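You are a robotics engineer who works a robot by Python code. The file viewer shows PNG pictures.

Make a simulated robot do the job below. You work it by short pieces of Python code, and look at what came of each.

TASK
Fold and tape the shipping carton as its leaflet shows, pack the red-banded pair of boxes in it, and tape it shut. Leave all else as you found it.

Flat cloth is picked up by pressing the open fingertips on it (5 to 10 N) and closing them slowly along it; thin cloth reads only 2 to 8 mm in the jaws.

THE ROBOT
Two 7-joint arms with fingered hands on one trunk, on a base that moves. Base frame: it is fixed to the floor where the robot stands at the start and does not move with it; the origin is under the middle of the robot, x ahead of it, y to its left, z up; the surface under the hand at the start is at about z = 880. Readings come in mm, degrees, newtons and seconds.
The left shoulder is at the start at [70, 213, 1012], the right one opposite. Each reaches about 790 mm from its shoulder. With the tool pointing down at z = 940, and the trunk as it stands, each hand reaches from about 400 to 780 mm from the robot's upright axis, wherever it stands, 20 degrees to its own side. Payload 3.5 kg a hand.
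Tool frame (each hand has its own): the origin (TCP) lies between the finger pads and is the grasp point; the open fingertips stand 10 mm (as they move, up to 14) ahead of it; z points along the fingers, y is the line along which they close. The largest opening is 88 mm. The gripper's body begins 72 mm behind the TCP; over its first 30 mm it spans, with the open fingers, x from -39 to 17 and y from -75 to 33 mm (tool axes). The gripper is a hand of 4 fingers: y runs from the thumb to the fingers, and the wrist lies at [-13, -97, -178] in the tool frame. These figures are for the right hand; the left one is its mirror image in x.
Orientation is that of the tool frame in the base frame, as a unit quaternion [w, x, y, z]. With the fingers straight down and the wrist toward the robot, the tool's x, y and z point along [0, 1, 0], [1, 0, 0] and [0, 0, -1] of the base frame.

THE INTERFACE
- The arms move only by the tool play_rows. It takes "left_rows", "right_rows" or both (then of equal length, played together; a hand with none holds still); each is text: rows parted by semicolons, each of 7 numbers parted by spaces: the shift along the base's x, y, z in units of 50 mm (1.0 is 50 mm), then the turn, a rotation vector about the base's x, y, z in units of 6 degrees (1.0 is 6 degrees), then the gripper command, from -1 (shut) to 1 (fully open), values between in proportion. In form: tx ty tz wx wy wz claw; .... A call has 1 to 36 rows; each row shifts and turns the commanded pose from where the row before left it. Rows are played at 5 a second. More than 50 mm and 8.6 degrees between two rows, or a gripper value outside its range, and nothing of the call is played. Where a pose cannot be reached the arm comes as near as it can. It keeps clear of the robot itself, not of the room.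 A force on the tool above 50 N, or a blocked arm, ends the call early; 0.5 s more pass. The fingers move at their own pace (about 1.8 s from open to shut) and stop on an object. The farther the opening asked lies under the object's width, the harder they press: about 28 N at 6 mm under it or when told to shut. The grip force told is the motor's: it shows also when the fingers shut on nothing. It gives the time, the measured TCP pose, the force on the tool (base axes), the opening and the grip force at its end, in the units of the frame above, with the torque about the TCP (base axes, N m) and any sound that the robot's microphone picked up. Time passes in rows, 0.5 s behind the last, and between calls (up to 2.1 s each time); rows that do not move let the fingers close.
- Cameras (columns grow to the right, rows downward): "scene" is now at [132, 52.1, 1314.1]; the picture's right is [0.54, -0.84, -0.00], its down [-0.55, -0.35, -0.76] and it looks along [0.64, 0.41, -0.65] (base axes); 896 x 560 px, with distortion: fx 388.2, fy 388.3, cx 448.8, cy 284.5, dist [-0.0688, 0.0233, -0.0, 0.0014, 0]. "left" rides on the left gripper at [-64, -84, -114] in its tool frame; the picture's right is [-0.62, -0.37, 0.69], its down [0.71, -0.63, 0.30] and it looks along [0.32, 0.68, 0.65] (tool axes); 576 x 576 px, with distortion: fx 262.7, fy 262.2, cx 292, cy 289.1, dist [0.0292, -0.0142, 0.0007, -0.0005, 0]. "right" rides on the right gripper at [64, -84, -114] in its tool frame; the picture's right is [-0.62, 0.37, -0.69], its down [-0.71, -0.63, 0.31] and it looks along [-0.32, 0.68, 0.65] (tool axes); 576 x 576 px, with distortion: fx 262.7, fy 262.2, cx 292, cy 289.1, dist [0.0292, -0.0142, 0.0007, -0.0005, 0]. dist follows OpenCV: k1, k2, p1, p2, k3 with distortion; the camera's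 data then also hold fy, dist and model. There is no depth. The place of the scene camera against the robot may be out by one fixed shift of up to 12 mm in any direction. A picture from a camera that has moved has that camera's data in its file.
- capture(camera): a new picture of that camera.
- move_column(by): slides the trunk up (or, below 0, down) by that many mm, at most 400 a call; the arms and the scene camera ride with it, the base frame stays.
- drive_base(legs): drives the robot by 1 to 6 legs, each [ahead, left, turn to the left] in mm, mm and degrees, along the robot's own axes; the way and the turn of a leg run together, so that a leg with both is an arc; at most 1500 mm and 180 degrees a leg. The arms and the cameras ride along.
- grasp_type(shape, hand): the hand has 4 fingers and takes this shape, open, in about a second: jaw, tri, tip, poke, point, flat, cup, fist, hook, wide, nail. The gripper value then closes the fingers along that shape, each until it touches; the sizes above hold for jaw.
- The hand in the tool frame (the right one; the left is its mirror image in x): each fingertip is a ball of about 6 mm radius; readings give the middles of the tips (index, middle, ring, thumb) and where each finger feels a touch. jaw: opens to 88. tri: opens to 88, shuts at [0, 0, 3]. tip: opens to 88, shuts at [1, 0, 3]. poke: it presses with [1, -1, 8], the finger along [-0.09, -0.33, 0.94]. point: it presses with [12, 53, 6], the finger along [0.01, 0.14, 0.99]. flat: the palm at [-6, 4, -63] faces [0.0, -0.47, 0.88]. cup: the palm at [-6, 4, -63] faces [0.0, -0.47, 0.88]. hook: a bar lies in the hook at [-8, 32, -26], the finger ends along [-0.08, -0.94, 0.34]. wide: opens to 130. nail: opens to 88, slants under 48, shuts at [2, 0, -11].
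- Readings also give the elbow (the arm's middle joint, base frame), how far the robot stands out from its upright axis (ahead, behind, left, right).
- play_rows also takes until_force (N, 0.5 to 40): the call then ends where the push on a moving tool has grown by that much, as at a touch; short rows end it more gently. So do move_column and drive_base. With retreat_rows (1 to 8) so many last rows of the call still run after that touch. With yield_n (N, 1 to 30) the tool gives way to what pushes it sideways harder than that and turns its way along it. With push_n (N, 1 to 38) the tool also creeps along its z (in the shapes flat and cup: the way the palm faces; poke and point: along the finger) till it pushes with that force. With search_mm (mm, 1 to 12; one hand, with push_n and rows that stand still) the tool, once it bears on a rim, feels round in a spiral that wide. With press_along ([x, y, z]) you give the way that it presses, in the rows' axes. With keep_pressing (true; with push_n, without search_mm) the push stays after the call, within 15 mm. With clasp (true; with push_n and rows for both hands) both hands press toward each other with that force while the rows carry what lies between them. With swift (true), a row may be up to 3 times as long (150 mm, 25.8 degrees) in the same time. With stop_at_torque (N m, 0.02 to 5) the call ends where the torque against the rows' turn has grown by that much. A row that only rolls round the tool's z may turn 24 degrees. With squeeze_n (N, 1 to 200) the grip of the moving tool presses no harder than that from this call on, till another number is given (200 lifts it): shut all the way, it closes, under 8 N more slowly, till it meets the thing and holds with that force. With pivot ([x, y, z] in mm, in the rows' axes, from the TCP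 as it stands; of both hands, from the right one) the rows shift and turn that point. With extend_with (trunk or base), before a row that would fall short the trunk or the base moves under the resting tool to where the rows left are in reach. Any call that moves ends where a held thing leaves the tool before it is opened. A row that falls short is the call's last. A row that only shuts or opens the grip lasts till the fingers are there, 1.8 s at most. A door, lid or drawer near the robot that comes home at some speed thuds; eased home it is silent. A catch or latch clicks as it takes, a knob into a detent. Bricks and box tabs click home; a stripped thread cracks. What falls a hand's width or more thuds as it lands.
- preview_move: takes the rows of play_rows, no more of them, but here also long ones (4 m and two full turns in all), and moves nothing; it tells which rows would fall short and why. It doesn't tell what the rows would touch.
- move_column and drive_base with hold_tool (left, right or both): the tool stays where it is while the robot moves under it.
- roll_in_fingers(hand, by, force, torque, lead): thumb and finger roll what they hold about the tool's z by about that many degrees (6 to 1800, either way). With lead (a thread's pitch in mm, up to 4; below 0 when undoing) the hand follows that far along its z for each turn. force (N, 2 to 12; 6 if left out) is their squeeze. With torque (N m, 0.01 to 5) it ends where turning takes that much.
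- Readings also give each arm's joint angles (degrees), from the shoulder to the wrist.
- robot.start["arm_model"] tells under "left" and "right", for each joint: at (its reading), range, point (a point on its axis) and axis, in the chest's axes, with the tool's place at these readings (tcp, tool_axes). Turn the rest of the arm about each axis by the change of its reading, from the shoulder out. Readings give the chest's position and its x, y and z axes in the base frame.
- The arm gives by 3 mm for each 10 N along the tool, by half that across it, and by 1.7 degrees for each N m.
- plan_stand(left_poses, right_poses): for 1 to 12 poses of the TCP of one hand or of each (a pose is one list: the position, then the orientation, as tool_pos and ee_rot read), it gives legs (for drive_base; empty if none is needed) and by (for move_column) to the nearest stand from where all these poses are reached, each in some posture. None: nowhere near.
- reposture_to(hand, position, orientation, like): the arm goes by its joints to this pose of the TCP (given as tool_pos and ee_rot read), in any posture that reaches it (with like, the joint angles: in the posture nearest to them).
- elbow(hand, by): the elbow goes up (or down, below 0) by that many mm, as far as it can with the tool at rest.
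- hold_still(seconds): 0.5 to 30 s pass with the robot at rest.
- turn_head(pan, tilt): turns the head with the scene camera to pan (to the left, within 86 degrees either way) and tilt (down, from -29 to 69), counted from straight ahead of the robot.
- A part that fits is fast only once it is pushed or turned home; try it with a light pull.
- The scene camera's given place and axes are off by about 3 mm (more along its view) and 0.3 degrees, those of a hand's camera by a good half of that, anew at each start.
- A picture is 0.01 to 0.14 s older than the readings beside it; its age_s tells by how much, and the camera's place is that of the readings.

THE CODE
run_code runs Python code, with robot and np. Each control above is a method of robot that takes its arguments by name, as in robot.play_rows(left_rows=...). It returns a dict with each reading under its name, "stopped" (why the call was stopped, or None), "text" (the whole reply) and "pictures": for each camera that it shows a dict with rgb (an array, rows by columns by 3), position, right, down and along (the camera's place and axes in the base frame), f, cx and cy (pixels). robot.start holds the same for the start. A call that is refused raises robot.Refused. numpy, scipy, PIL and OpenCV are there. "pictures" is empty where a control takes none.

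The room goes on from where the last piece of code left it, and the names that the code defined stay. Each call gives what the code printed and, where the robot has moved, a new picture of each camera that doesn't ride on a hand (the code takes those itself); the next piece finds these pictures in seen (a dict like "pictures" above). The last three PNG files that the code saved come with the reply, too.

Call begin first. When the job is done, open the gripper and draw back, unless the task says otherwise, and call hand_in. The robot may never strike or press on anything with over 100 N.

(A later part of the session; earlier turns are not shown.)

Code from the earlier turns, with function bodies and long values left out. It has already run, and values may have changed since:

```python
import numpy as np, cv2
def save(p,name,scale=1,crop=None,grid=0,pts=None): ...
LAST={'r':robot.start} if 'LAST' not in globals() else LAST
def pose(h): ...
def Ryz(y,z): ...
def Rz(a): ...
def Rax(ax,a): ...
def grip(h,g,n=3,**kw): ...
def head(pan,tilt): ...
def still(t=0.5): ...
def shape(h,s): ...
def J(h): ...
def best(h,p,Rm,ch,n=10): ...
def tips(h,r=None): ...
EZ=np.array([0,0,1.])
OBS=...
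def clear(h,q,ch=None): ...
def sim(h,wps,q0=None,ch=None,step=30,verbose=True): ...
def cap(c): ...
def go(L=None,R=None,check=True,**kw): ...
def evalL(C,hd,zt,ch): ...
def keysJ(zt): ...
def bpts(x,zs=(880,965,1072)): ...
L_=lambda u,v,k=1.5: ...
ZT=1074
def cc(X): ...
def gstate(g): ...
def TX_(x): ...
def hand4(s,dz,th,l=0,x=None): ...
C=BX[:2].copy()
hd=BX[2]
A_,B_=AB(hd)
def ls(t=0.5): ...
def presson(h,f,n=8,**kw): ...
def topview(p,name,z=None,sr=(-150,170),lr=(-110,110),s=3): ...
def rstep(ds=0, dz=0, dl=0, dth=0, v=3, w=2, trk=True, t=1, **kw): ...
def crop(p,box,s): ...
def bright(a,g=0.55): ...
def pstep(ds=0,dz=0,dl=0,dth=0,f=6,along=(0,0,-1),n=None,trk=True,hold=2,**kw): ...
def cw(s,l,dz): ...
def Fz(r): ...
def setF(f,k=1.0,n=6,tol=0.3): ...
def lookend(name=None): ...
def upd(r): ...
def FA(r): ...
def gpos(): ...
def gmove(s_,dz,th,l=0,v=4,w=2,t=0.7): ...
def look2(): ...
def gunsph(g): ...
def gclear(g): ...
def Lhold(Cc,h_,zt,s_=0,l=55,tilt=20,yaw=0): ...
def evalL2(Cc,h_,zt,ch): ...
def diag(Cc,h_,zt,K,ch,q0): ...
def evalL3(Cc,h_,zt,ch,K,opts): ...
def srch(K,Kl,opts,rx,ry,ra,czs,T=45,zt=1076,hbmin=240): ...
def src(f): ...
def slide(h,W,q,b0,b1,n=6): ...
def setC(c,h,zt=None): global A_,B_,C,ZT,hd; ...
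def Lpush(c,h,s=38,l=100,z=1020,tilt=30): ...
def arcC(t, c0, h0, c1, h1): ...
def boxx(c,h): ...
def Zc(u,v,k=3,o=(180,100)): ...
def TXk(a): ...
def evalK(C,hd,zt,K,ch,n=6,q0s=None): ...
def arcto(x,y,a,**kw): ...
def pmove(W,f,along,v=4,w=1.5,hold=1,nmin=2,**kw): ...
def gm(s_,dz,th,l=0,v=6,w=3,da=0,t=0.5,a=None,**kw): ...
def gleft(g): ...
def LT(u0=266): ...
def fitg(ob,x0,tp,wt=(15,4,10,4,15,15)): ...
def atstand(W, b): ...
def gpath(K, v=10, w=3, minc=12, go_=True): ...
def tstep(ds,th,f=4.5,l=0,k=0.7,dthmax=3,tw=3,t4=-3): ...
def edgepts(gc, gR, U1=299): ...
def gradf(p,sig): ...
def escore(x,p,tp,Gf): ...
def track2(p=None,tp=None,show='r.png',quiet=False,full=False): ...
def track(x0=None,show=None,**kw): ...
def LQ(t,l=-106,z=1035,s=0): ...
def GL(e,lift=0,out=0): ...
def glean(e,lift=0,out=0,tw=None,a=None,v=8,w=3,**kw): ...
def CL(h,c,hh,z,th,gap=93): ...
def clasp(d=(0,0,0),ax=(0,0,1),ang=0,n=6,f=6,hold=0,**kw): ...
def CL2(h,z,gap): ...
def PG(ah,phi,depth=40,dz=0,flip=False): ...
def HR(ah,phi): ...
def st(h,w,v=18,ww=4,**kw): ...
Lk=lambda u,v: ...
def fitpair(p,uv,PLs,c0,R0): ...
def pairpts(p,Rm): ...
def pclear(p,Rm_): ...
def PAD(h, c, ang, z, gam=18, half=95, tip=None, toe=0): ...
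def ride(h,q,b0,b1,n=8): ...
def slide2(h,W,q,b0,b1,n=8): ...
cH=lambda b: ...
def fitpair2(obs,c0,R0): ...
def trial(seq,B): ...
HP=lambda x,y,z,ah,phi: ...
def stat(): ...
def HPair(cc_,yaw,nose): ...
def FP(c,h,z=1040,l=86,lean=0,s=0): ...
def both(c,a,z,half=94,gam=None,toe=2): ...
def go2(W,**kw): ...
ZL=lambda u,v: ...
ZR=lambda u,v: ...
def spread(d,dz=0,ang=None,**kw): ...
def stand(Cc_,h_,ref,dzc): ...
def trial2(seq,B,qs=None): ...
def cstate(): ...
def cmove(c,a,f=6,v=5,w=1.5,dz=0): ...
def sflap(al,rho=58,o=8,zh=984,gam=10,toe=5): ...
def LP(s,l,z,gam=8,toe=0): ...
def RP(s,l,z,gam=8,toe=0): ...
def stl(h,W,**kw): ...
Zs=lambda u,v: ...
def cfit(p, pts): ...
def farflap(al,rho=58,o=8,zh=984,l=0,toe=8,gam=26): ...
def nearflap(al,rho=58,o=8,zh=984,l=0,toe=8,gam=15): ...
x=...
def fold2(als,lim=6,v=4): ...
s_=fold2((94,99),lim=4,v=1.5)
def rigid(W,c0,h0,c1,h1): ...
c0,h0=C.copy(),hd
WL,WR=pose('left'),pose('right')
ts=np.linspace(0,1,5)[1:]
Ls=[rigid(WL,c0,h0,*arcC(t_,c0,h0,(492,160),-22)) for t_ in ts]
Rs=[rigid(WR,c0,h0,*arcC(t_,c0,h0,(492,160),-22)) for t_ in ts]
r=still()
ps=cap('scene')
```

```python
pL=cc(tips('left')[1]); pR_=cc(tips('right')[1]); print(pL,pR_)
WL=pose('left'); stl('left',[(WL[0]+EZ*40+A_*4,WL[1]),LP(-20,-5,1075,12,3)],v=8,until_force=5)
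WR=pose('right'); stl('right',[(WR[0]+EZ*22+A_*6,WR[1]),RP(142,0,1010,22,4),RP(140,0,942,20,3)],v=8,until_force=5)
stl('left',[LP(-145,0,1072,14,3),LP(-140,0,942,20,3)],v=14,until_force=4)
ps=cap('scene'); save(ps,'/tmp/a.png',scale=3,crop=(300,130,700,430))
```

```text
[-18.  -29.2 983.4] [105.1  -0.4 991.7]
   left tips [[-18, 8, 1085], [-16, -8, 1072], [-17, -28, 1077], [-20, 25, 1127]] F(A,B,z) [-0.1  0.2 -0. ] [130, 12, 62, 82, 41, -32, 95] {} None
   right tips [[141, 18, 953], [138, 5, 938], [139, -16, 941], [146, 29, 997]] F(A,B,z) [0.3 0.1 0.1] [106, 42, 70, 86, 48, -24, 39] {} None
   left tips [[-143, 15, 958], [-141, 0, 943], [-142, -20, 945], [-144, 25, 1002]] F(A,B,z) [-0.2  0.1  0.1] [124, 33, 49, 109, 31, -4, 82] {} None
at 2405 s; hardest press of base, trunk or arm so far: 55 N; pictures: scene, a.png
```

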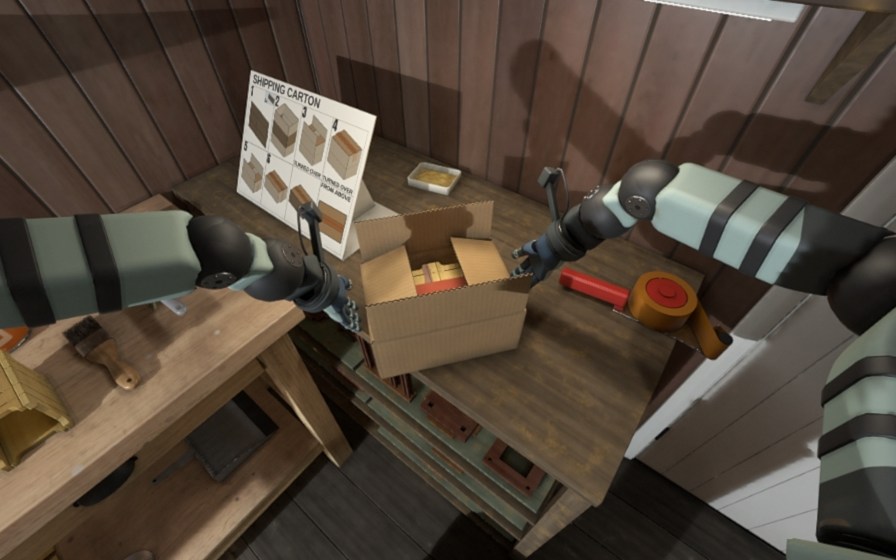

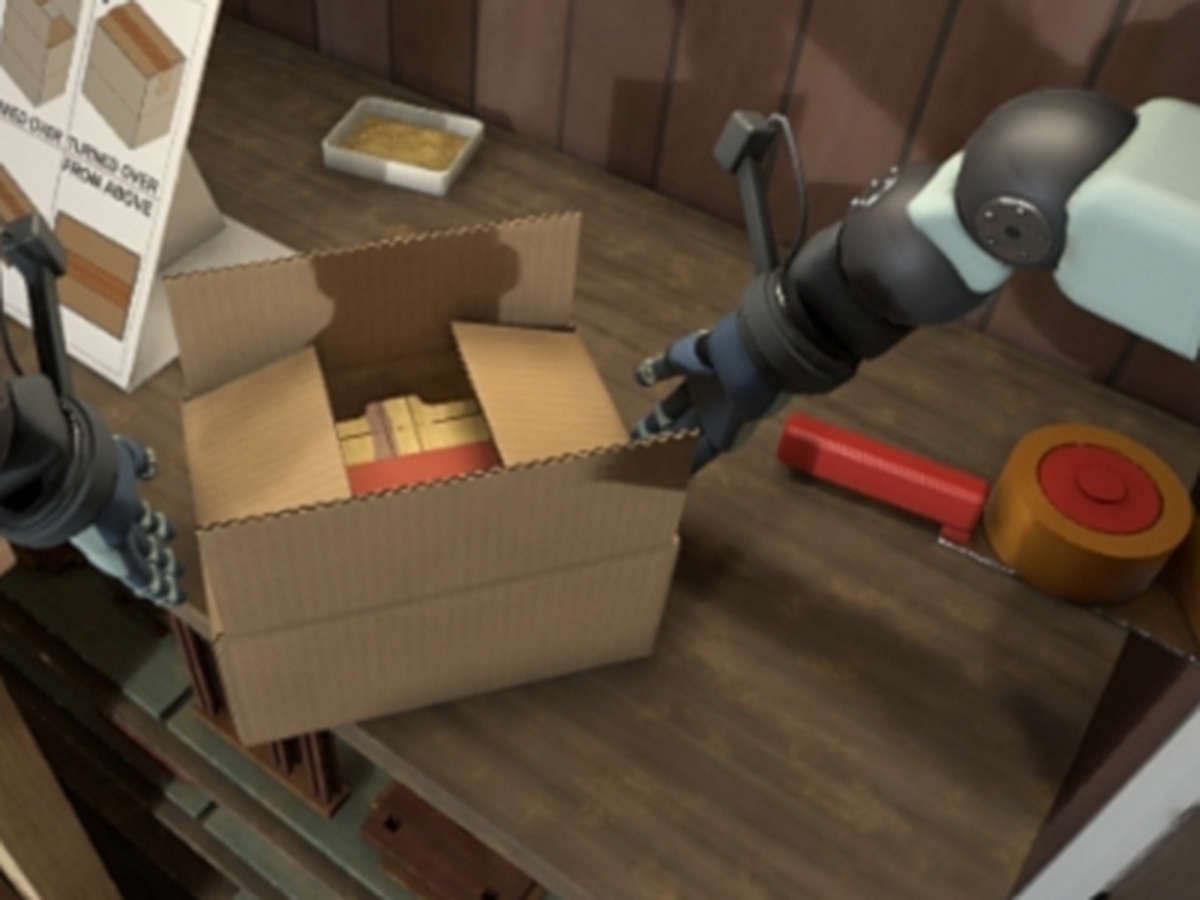

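```python
go2({'left':LP(-130,0,940,20,3),'right':RP(129,0,940,20,3)},v=3)
r=clasp(n=8,f=6); TC=np.array([493,145.])
cmove(TC,70); spread(15,0,v=4)
ps=cap('scene'); save(ps,'/tmp/a.png',scale=3,crop=(300,130,700,430))
```

```text
left [354. 271. 939.] F [-0.25, -0.06, 0.25] [122, 31, 50, 109, 31, -3, 83] {}
   right [573. 132. 939.] F [1.38, -1.0, 0.51] [106, 42, 71, 90, 48, -21, 42] {}
   None
 mid [ 453.   187.7 1010.4] gap 146.6 FL [-5.8, 3.7, 0.22] FR [5.39, -4.21, 0.15] None
 mid [ 488.4  129.4 1010.6] gap 148.5 FL [-5.79, 2.41, 0.22] FR [5.53, -2.12, 0.56] None
  at [493.8 146.1] 70.1 [[123, 16, 57, 115, 41, 10, 114], [110, 42, 63, 79, 50, -37, 21]]
   left [363. 192. 941.] F [0.48, 0.03, 0.28] [124, 19, 56, 118, 40, 12, 113] {}
   right [620. 100. 940.] F [0.08, -0.26, -0.05] [110, 42, 62, 75, 50, -40, 19] {}
   None
at 2415 s; hardest press of base, trunk or arm so far: 55 N; pictures: scene, a.png
```

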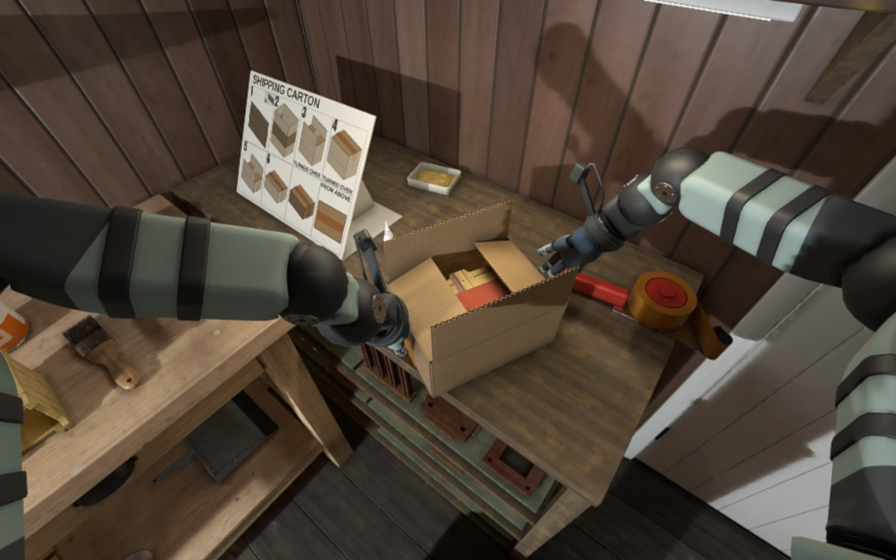

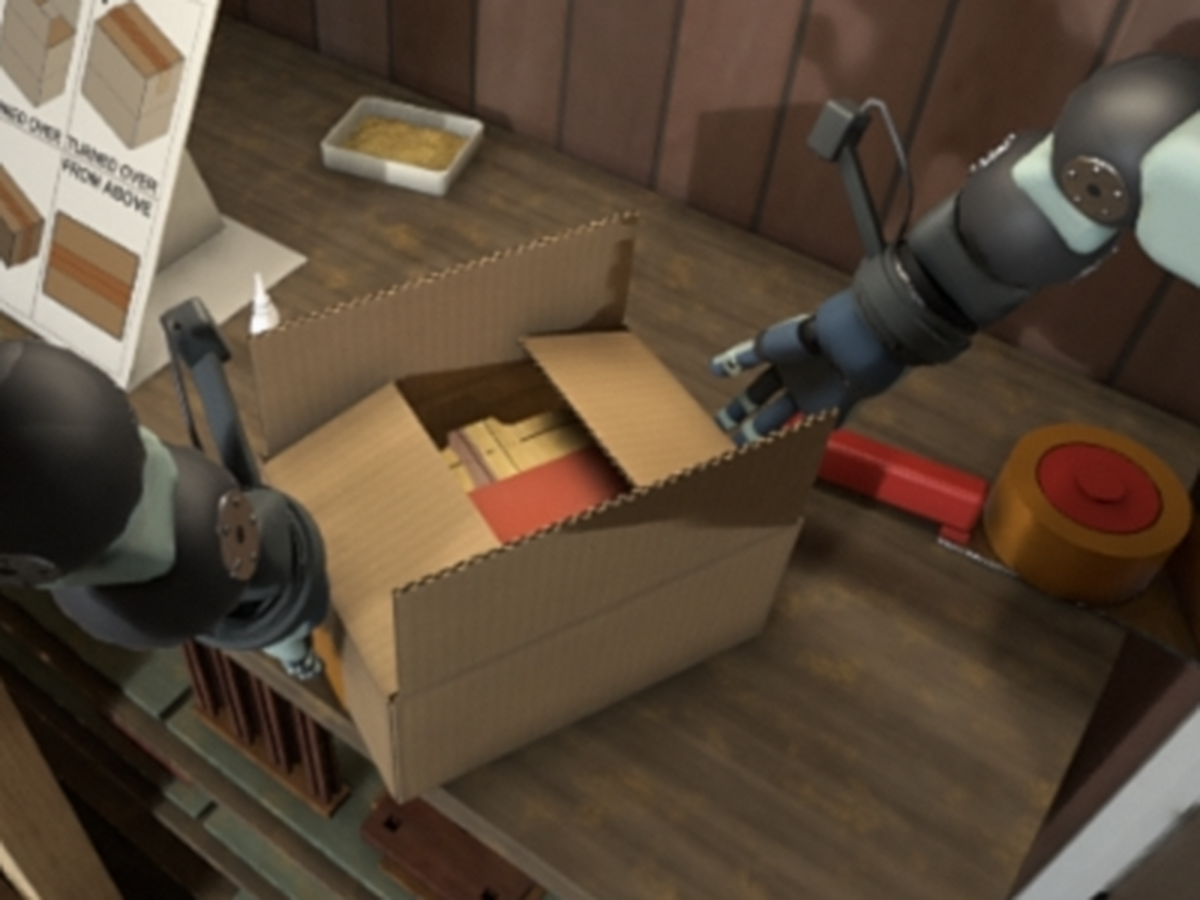

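```python
x=cfit(ps,[(ps,-121,-86,880,Zs(398,803)),(ps,121,-86,880,Zs(760,632)),(ps,-121,-86,987,Zs(391,698)),(ps,121,-86,987,Zs(802,519)),(ps,121,86,987,Zs(625,325)),(ps,-121,86,987,Zs(265,458))])
setC(x[:2],x[2],992)
OBS['carton']=(np.r_[C,880],[A_,B_,EZ],(-122,-87,0),(122,87,192))
def Lspan(z,l=38,s=0): return cw(s,l,0)*[1,1,0]+EZ*z,Ryz(A_,-EZ)
def rflap(al,s=35,rho=64,o=8,zh=988,toe=22,gam=12):
    a=np.radians(al); return PAD('right',cw(s,-85+(rho*np.sin(a)-o*np.cos(a)),0)[:2],hd,zh+rho*np.cos(a)+o*np.sin(a),gam,0,toe=toe)
for B in [(-90,40,-2,1185),(-130,60,-5,1185),(-60,80,-10,1185),(-130,0,5,1185)]:
    print(B,'\n  L',best('left',*Lspan(990),cH(B)),'\n  L',best('left',*Lhold(C,hd,ZT,-62,0,10,20),cH(B)),'\n  R',best('right',*rflap(0),cH(B)),'\n  R',best('right',*rflap(90),cH(B)))
```

```text
carton [489.  149.1 -19.3] [0, 0, 1, 0, 0, 1, 1, -1, 0, 0, -3, -1]
(-90, 40, -2, 1185) 
  L m42 q[128, 26, 33, 97, 25, -1, -37] elb[ 216.  358. 1336.] 
  L m54 q[116, 43, 49, 88, 21, -46, -108] elb[ 207.  427. 1271.] 
  R m45 q[113, 25, 78, 90, 39, -13, 90] elb[ 226. -287. 1287.] 
  R m35 q[104, 12, 78, 77, 36, -8, 87] elb[ 256. -222. 1250.]
(-130, 60, -5, 1185) 
  L m44 q[126, 23, 30, 88, 22, -5, -35] elb[ 202.  344. 1331.] 
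  L m56 q[114, 39, 47, 80, 17, -49, -105] elb[ 198.  415. 1268.] 
  R m41 q[111, 18, 77, 74, 38, -22, 82] elb[ 185. -248. 1281.] 
  R m27 q[102, 4, 77, 59, 35, -19, 80] elb[ 209. -179. 1243.]
(-60, 80, -10, 1185) 
  L m33 q[132, 38, 38, 111, 37, 9, -32] elb[ 266.  407. 1332.] 
  L m39 q[116, 59, 58, 105, 32, -33, -108] elb[ 245.  484. 1249.] 
  R m46 q[112, 23, 79, 92, 38, -15, 88] elb[ 213. -277. 1289.] 
  R m33 q[104, 10, 79, 81, 35, -10, 86] elb[ 249. -216. 1253.]
(-130, 0, 5, 1185) 
  L m47 q[112, 24, 55, 74, 37, -8, -56] elb[ 174.  338. 1275.] 
  L m51 q[106, 28, 58, 61, 32, -60, -121] elb[ 175.  355. 1245.] 
  R m45 q[123, 22, 56, 85, 21, -18, 101] elb[ 208. -272. 1327.] 
  R m35 q[103, 12, 77, 67, 37, -10, 85] elb[ 246. -215. 1245.]
at 2415 s; hardest press of base, trunk or arm so far: 55 N; pictures: none, as the robot has not moved
```

```python
WL=pose('left'); WR=pose('right')
stl('left',[(WL[0]-A_*45+EZ*30,WL[1]),PAD('left',cw(-215,40,0)[:2],40,1080,20,0,toe=5)],v=18)
stl('right',[(WR[0]+A_*14+EZ*20,WR[1]),RP(155,-135,990,24,4),PAD('right',cw(40,-175,0)[:2],30,1000,22,0,toe=10)],v=16)
B=tuple(LAST['r']['robot x, y, heading'])+(LAST['r']['chest position'][2],)
for h in ('left','right'): slide2(h,pose(h),J(h),B,(-100,30,0,B[3]))
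```

```text
left tips [[-211, 54, 1094], [-217, 41, 1080], [-228, 23, 1079], [-208, 64, 1138]] F(A,B,z) [ 0.  -0.   0.1] [143, 45, 53, 111, 39, -32, 68] {} None
Traceback (most recent call last):
  File "code366", line 3, in <module>
    stl('right',[(WR[0]+A_*14+EZ*20,WR[1]),RP(155,-135,990,24,4),PAD('right',cw(40,-175,0)[:2],30,1000,22,0,toe=10)],v=16)
    ~~~^^^^^^^^^^^^^^^^^^^^^^^^^^^^^^^^^^^^^^^^^^^^^^^^^^^^^^^^^^^^^^^^^^^^^^^^^^^^^^^^^^^^^^^^^^^^^^^^^^^^^^^^^^^^^^^^^^^
  File "code354", line 6, in stl
    r=go(**{h[0].upper():W},quiet=True,**kw); stp=LAST['r']['stopped']; r=still(); F=np.array(r[h+'_mean force'])
  File "code51", line 14, in go
    if me>12: raise RuntimeError(f'{h} model IK error {me:.0f}')
              ^^^^^^^^^^^^^^^^^^^^^^^^^^^^^^^^^^^^^^^^^^^^^^^^^^
RuntimeError: right model IK error 26
at 2418 s; hardest press of base, trunk or arm so far: 55 N; pictures: scene
```

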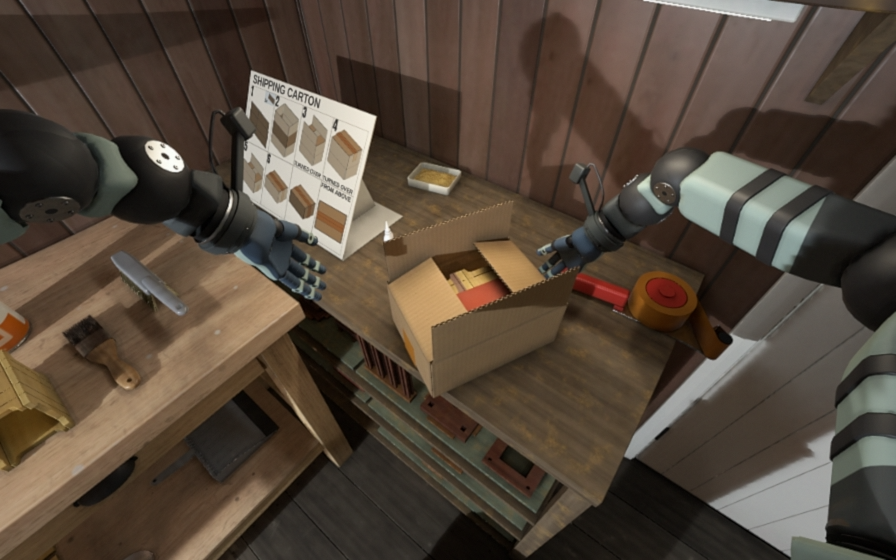

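```python
stl('right',[(WR[0]+A_*14+EZ*20,WR[1]),PAD('right',cw(158,-135,0)[:2],60,990,20,0,toe=5)],v=16)
def hmove(x,y,a,hs=('left','right'),minc=12):
    B=tuple(LAST['r']['robot x, y, heading'])+(LAST['r']['chest position'][2],); B1=(x,y,a,B[3])
    for h in ('left','right'):
        if h in hs: slide2(h,pose(h),J(h),B,B1)
        else: print(' ride',h,ride(h,J(h),B,B1))
    return B1
hmove(-20,-80,25)
```

```text
right tips [[156, -124, 1006], [147, -137, 992], [150, -157, 991], [163, -114, 1049]] F(A,B,z) [-0.2 -0.1 -0.2] [126, 71, 64, 108, 61, -32, 30] {} None
 slide err 0 m 11 [145, 57, 67, 133, 57, -17, 95] [ -44.  401. 1328.] {}
 slide err 0 m 24 [119, 38, 51, 72, 52, -58, 7] [ 404. -298. 1291.] {'shelf': 67}
at 2421 s; hardest press of base, trunk or arm so far: 55 N; pictures: scene
```

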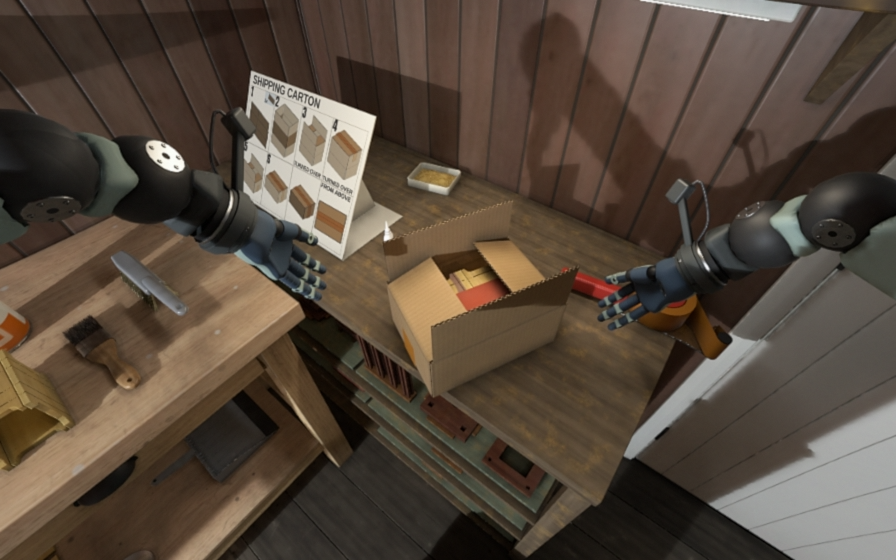

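```python
r=arcto(-20,-80,25,hold_tool='both')
stl('right',[PAD('right',cw(70,-160,0)[:2],25,1010,16,0,toe=12)],v=18,w=5)
r=shape('left','wide')
stl('left',[(cw(-110,45,140),Rz(20)@Ryz(A_,-EZ))],v=18,w=5)
hmove(-100,30,0)
```

```text
base [-17.2, -77.6, 24.2] None
   right tips [[85, -150, 1022], [68, -155, 1009], [60, -174, 1009], [101, -147, 1063]] F(A,B,z) [-0.2 -0.2 -0.1] [116, 59, 75, 112, 51, -24, 59] {} None
   left tips [[-43, 64, 1143], [-47, 78, 1143], [-51, 92, 1145], [-177, 22, 1146]] F(A,B,z) [0.3 0.2 0.2] [151, 28, 44, 111, 38, -13, -29] {} None
 slide err 0 m 20 [150, 37, 49, 114, 59, -6, -18] [ 108.  402. 1393.] {}
 slide err 0 m 34 [112, 19, 62, 60, 44, -57, 35] [ 239. -258. 1282.] {}
at 2435 s; hardest press of base, trunk or arm so far: 55 N; pictures: scene
```

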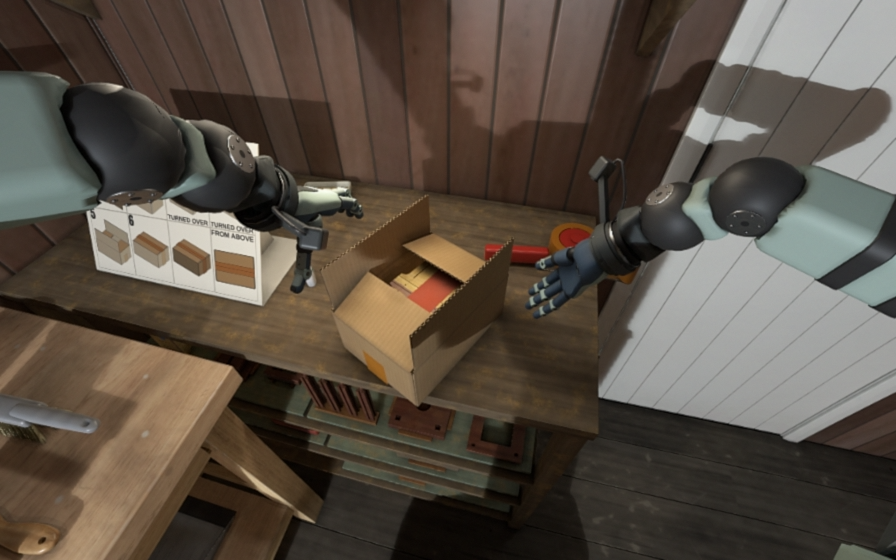

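```python
r=arcto(-100,30,0,hold_tool='both'); head(8,46)
stl('right',[rflap(-25)],v=15,w=5)
stl('left',[Lspan(1110,l=32)],v=15,w=5)
r=grip('left',0.8,n=3,quiet=True); r=still(); print(r['left_fingertips'])
OBK=OBS.pop('carton')
stl('left',[Lspan(1010,l=32)],v=12,until_force=4)
ps=cap('scene'); save(ps,'/tmp/a.png',scale=3,crop=(250,130,650,430)); save(cap('left'),'/tmp/b.png',scale=1.4)
```

```text
base [-98.5, 25.9, -0.0] None
   right tips [[52, -123, 1057], [35, -114, 1048], [16, -122, 1048], [69, -138, 1096]] F(A,B,z) [ 0.2 -0.2 -0.2] [108, 32, 86, 93, 46, -10, 85] {} None
   left tips [[70, 28, 1123], [71, 42, 1123], [72, 57, 1125], [-70, 34, 1125]] F(A,B,z) [-0.   0.2  0.1] [140, 24, 38, 90, 34, -18, -37] {} None
[[-5.1, 63.4, -6.8], [9.1, 63.4, -6.2], [22.9, 65.5, -9.2], [0.1, -65.5, -6.6]]
   left tips [[61, 27, 1016], [61, 41, 1016], [63, 55, 1019], [-68, 33, 1017]] F(A,B,z) [-0.1  0.  -0.1] [129, 26, 37, 95, 28, -4, -38] {} None
at 2453 s; hardest press of base, trunk or arm so far: 55 N; pictures: scene, a.png, b.png
```

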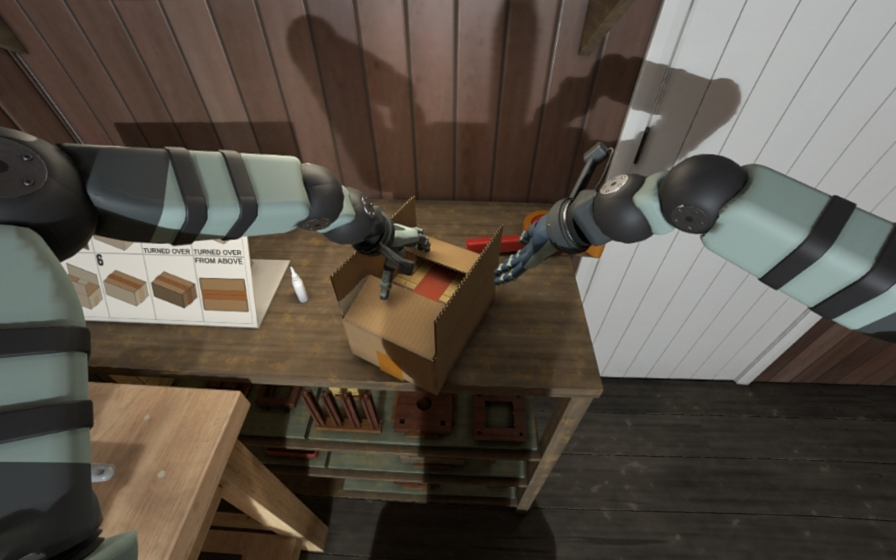

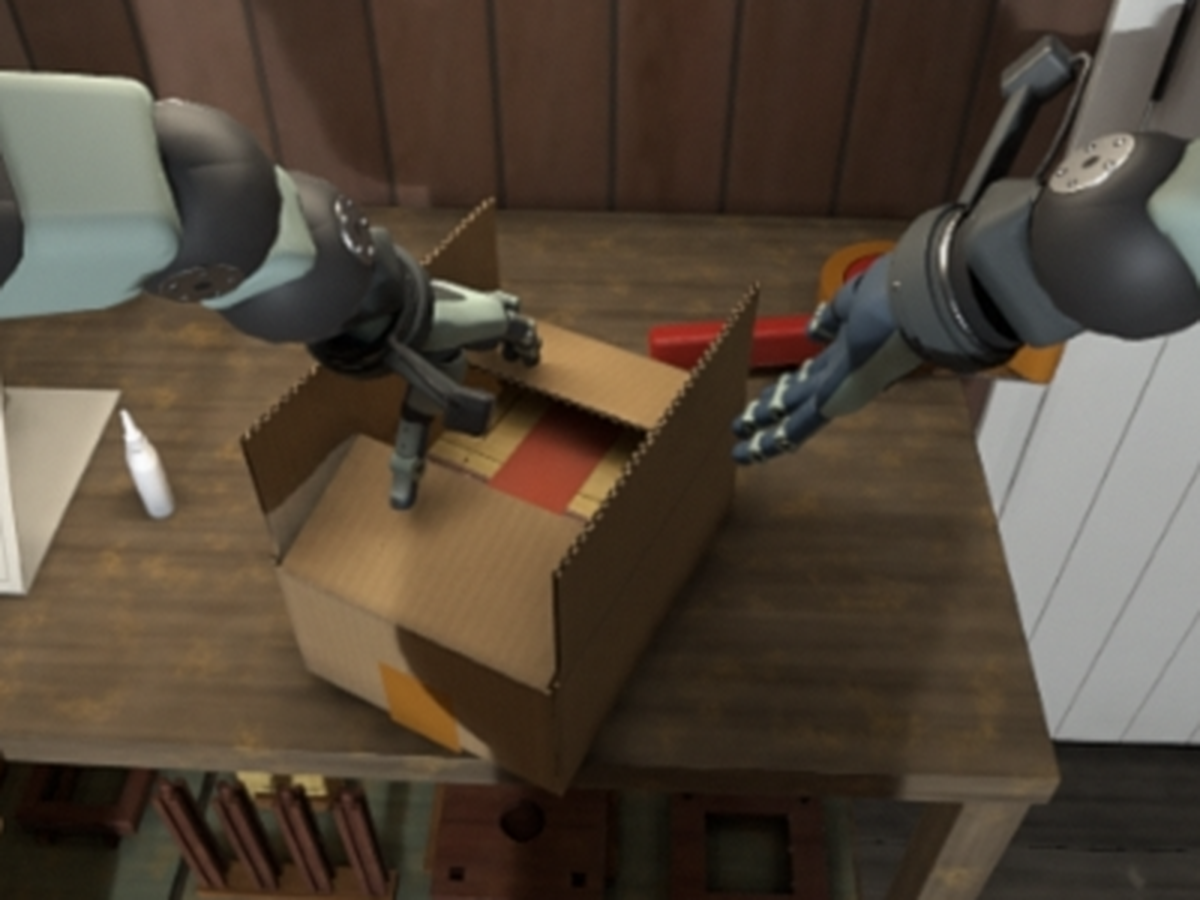

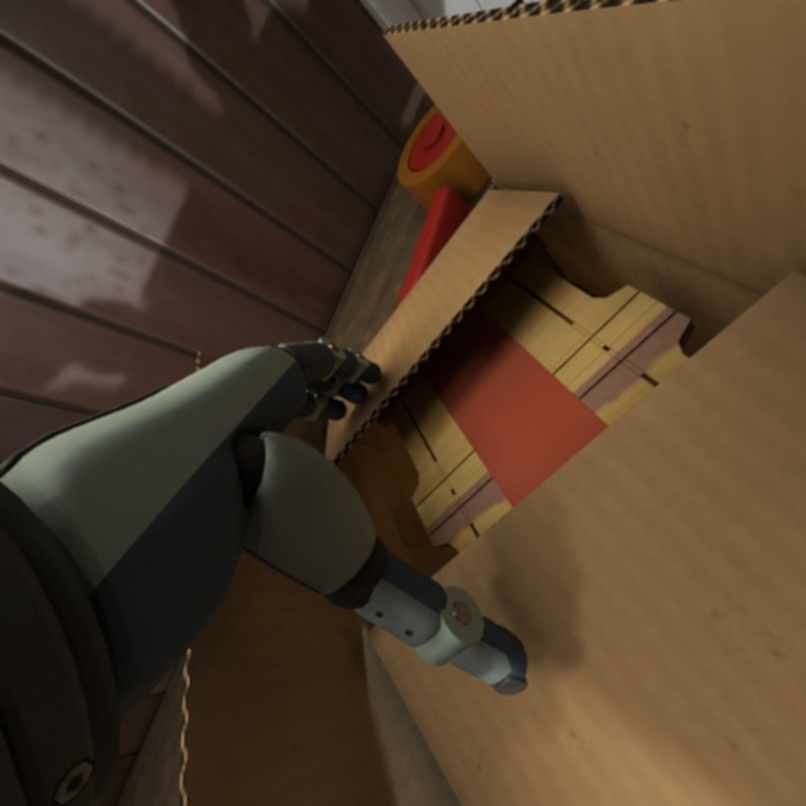

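```python
stl('left',[Lspan(983,l=32,s=2)],v=4,until_force=10)
r=presson('left',12); r=still(); print(r['left_mean force'],np.round([cc(x) for x in tips('left')]))
r=stl('right',[rflap(al) for al in (-5,8,20,35)],v=4,until_force=9)
ps=cap('scene'); save(ps,'/tmp/a.png',scale=3,crop=(250,130,650,430)); save(cap('left'),'/tmp/b.png',scale=1.2)
```

```text
left tips [[63, 24, 989], [66, 40, 990], [69, 52, 993], [-53, 30, 986]] F(A,B,z) [-0.   0.4  5.3] [125, 25, 37, 94, 26, 0, -38] {} None
[0.25, 1.04, 13.06] [[ 69.  23. 988.]
 [ 69.  38. 987.]
 [ 71.  51. 991.]
 [-59.  28. 985.]]
   right tips [[52, -64, 1055], [36, -63, 1041], [16, -65, 1046], [68, -78, 1094]] F(A,B,z) [-0.2 -6.1  2.9] [107, 19, 85, 81, 45, -10, 87] {} None
at 2463 s; hardest press of base, trunk or arm so far: 55 N; pictures: scene, a.png, b.png
```

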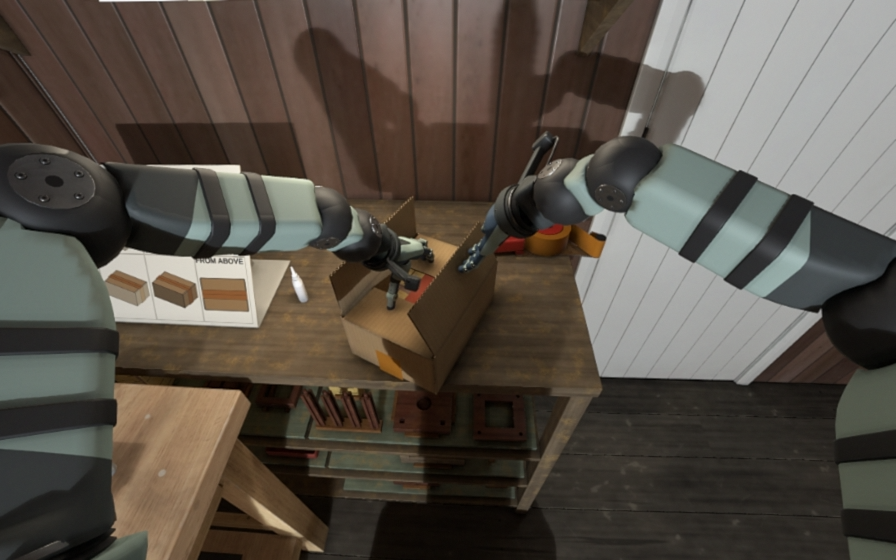

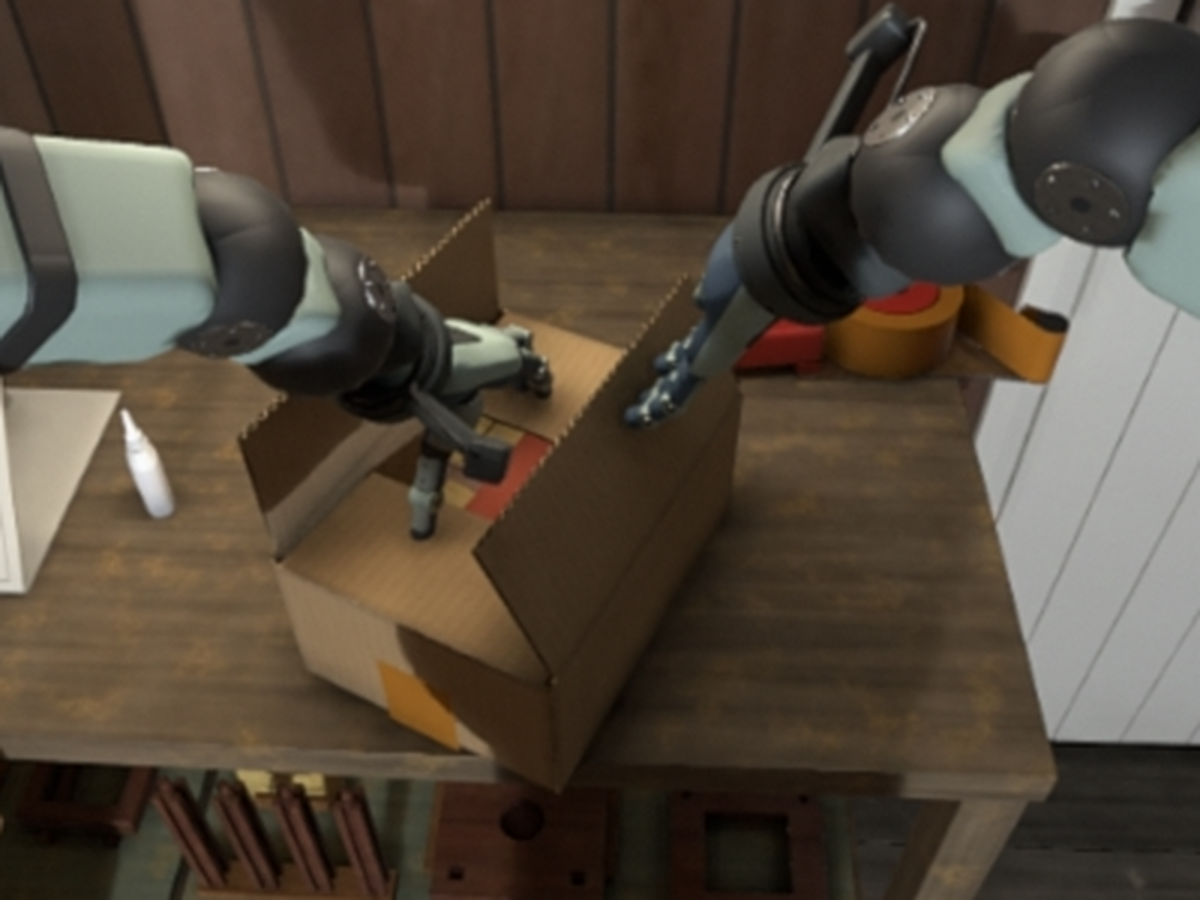

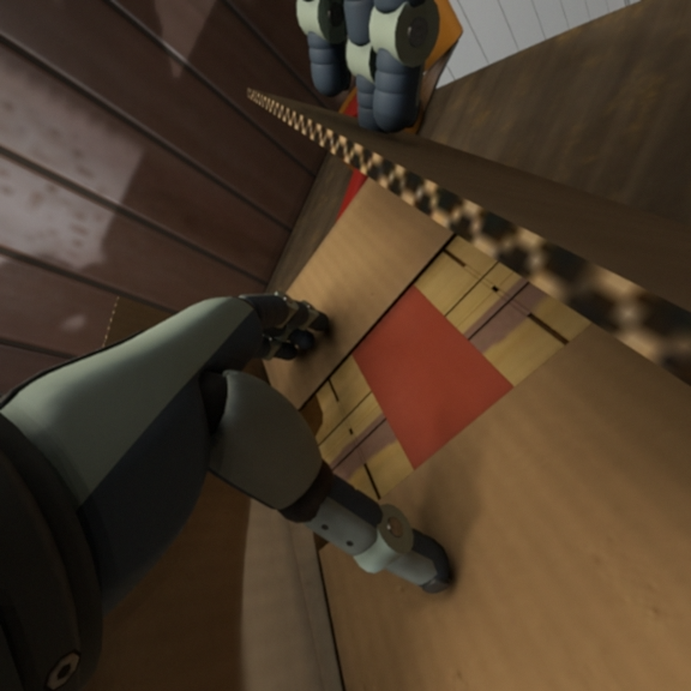

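```python
r=stl('right',[rflap(al,rho=60) for al in (48,60,72,82)],v=4,until_force=8)
r=stl('right',[rflap(al,rho=58) for al in (88,94)],v=2,until_force=5)
print(r['left_mean force'])
ps=cap('scene'); save(ps,'/tmp/a.png',scale=3,crop=(250,130,650,430)); save(cap('left'),'/tmp/b.png',scale=1.2)
```

```text
right tips [[51, -26, 1018], [34, -22, 1006], [14, -25, 1008], [67, -41, 1056]] F(A,B,z) [ 1.1 -1.5  4.3] [102, 14, 83, 77, 39, -6, 84] {} None
   > left_touch: [-, [8.2, 66.4, 0.3], -, [0.6, -63.8, -2.2]]
   > right_touch: [-, [-13.0, 96.9, -18.2], -, -]
   > hardest press of base, trunk or arm so far: 55 N
   > stops so far: 4, the hardest at 51 N
   > stopped in row 9 (right hand): the force on the tool changed by as much as was asked; the commanded pose now lies on the row's line, as far along as the tool got
   right tips [[50, -28, 1011], [34, -25, 998], [14, -27, 1002], [67, -43, 1049]] F(A,B,z) [-0.4  1.9  4.9] [102, 14, 83, 77, 40, -6, 84] {} stopped in row 9 (right hand): the force on the tool changed by as much as was asked; the commanded pose now lies on the row's line, as far along as the tool got
[1.08, -0.79, 11.88]
at 2470 s; hardest press of base, trunk or arm so far: 55 N; pictures: scene, a.png, b.png
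```

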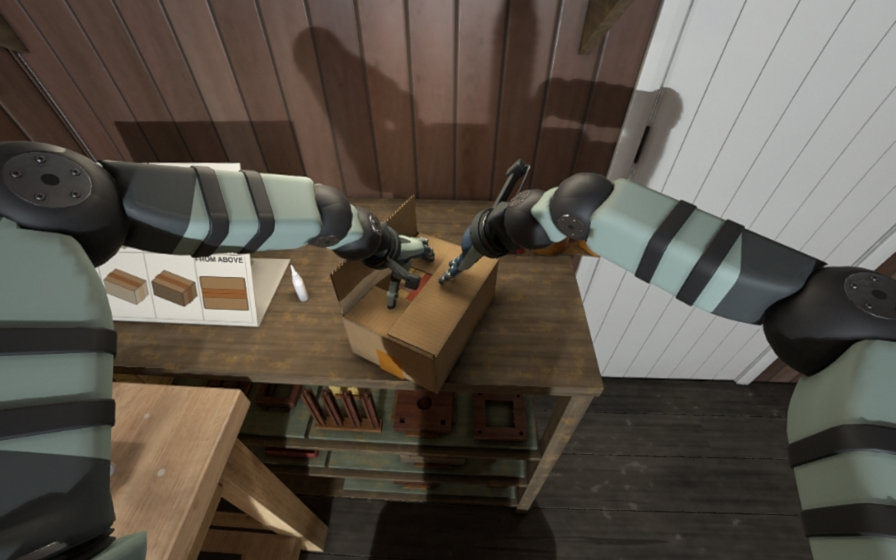

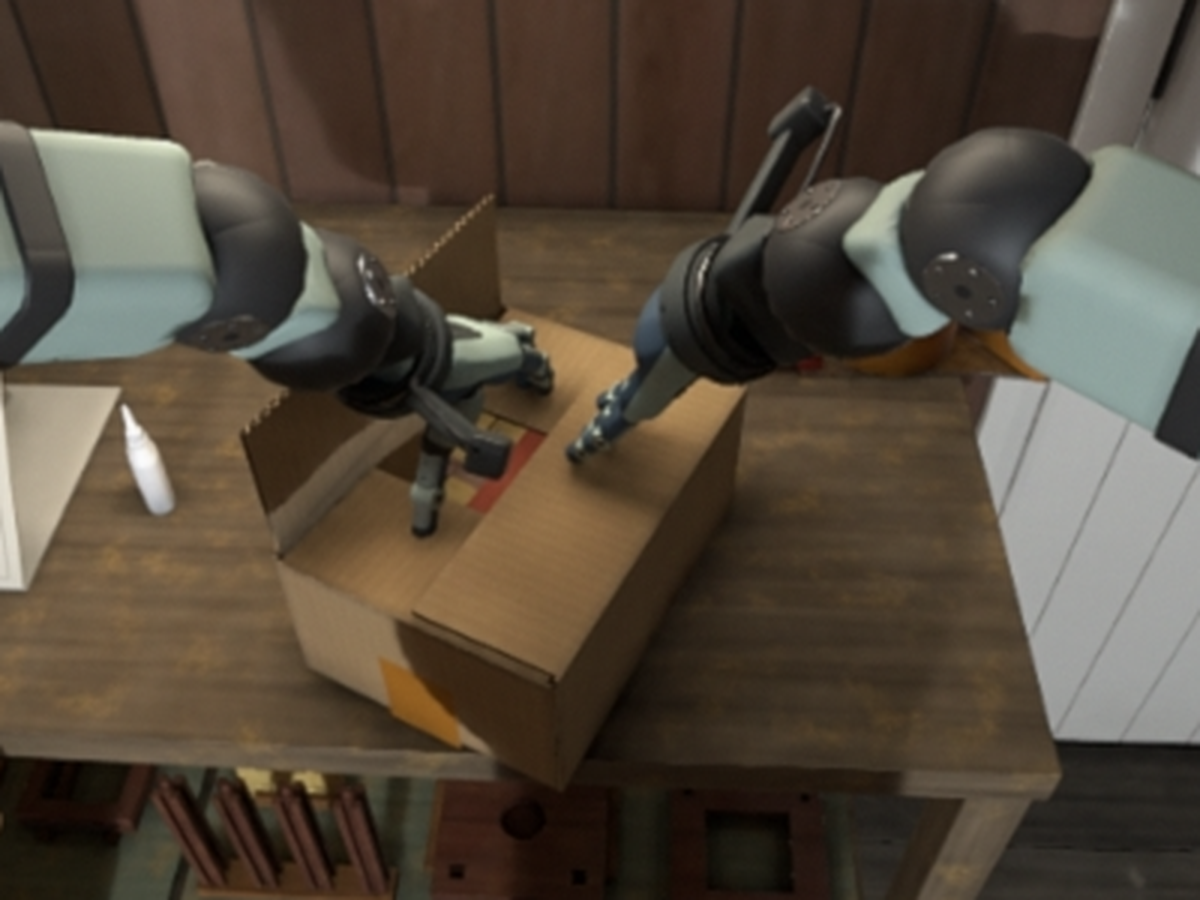

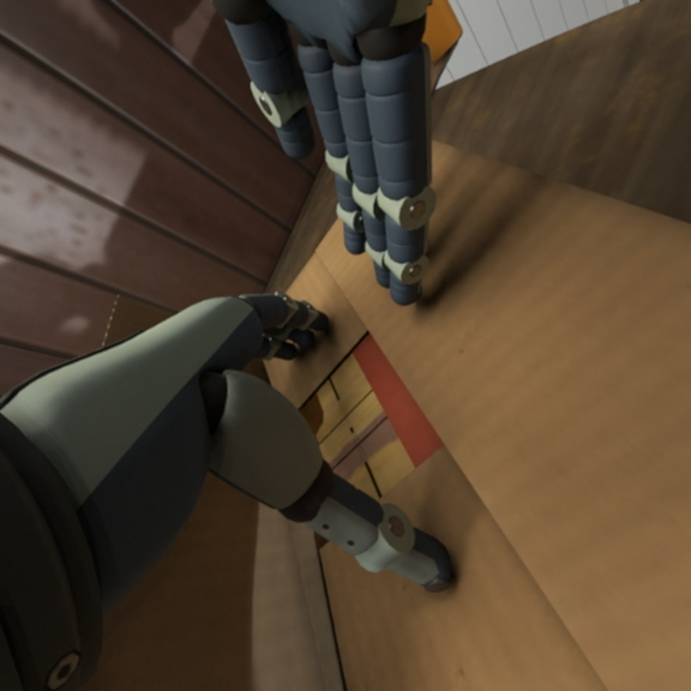

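```python
r=presson('right',12,press_along=[0,0,-1]); r=still(); print(r['right_mean force'],np.round(cc(tips('right')[1])))
stl('left',[Lspan(1000,l=34)],v=5); stl('left',[Lspan(1100,l=40)],v=14)
r=shape('left','jaw'); r=grip('left',-0.9,n=6,quiet=True)
def lflapW(al,s=-10,rho=62,o=11,zh=988,tilt=28,yaw=0):
    a=np.radians(al); R_=Rz(yaw)@Rax(A_,-tilt)@Ryz(-B_,-EZ)@np.eye(3); R_=Rax(B_,-10)@R_
    return cw(s,85-(rho*np.sin(a)-o*np.cos(a)),0)*[1,1,0]+EZ*(zh+rho*np.cos(a)+o*np.sin(a))-R_@np.array([9,3,3.]),R_
W1=lflapW(-25); W0=(W1[0]+EZ*65,W1[1]); q=J('left')
for W in [W0,W1,lflapW(30),lflapW(90)]: q,*_=sim('left',[W],q0=q)
```

```text
[-1.03, -1.03, 12.06] [ 35. -26. 996.]
   left tips [[63, 29, 996], [64, 43, 996], [65, 57, 1000], [-64, 35, 998]] F(A,B,z) [-0.3  0.4  0.3] [127, 25, 36, 94, 26, -3, -39] {} None
   left tips [[63, 33, 1107], [64, 48, 1107], [65, 62, 1110], [-64, 39, 1109]] F(A,B,z) [-0.1  0.  -0.2] [139, 24, 37, 89, 32, -18, -38] {} None
 sim left: err 28 margin 11 q [99, 30, 61, 26, -1, -104, -113] elb [ 236.  366. 1212.] {'leaflet': 62}
 sim left: err 32 margin 12 q [93, 31, 60, 28, -1, -103, -119] elb [ 235.  370. 1186.] {'leaflet': 42}
 sim left: err 0 margin 7 q [90, 20, 61, 14, -1, -108, -115] elb [ 255.  316. 1175.] {'leaflet': 58}
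 sim left: err 0 margin 16 q [91, 27, 59, 38, -8, -90, -112] elb [ 242.  354. 1178.] {}
at 2482 s; hardest press of base, trunk or arm so far: 55 N; pictures: scene
```

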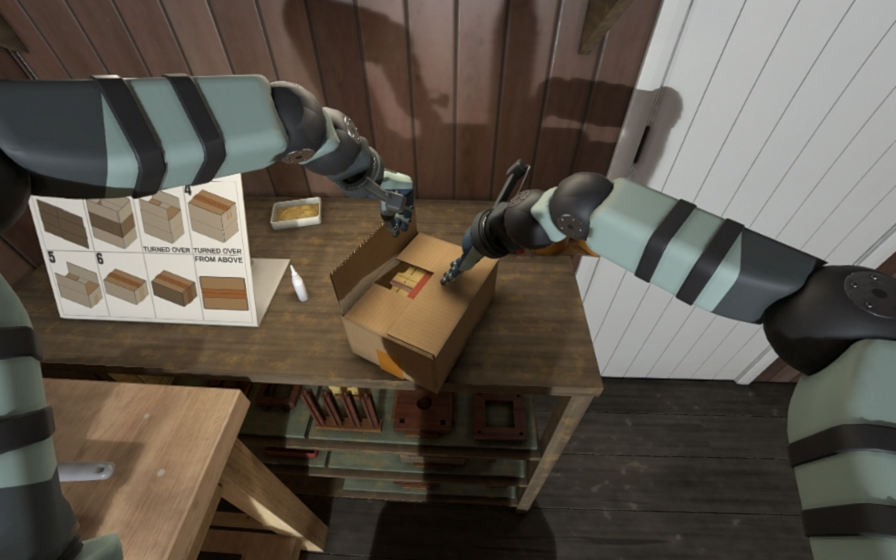

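```python
def lflapW(al,s=0,rho=62,o=9,zh=988,tilt=22,yaw=-20):
    a=np.radians(al); R_=Rax(A_,-tilt)@Rz(yaw)@Ryz(A_,-EZ)
    return cw(s,85-(rho*np.sin(a)-o*np.cos(a)),0)*[1,1,0]+EZ*(zh+rho*np.cos(a)+o*np.sin(a))-R_@np.array([-2,0,3.]),R_
W1=lflapW(-25); W0=(W1[0]+EZ*65,W1[1]); q=J('left')
for W in [W0,W1,lflapW(30),lflapW(90)]: q,*_=sim('left',[W],q0=q)
stl('left',[W0,W1],v=14,until_force=3)
r=stl('left',[lflapW(al) for al in (-8,5,20,35)],v=4,until_force=9); print(r['right_mean force'])
ps=cap('scene'); save(ps,'/tmp/a.png',scale=3,crop=(250,130,650,430))
```

```text
sim left: err 0 margin 34 q [121, 37, 41, 58, 12, -56, -57] elb [ 193.  401. 1295.] {}
 sim left: err 0 margin 51 q [114, 38, 42, 60, 9, -50, -59] elb [ 200.  408. 1266.] {}
 sim left: err 0 margin 52 q [118, 39, 44, 73, 11, -40, -56] elb [ 192.  409. 1283.] {}
 sim left: err 0 margin 53 q [114, 38, 45, 79, 9, -30, -56] elb [ 202.  405. 1265.] {}
   left tips [[9, 114, 1043], [13, 126, 1038], [18, 140, 1035], [-6, 125, 1040]] F(A,B,z) [-0.1 -0.2  0. ] [116, 38, 40, 62, 6, -50, -57] {} None
   left tips [[5, 53, 1048], [8, 65, 1043], [13, 78, 1041], [-11, 64, 1045]] F(A,B,z) [-1.9  5.2  2.3] [120, 39, 42, 76, 10, -38, -55] {} None
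[-1.26, -2.38, 11.6]
at 2494 s; hardest press of base, trunk or arm so far: 55 N; pictures: scene, a.png
```

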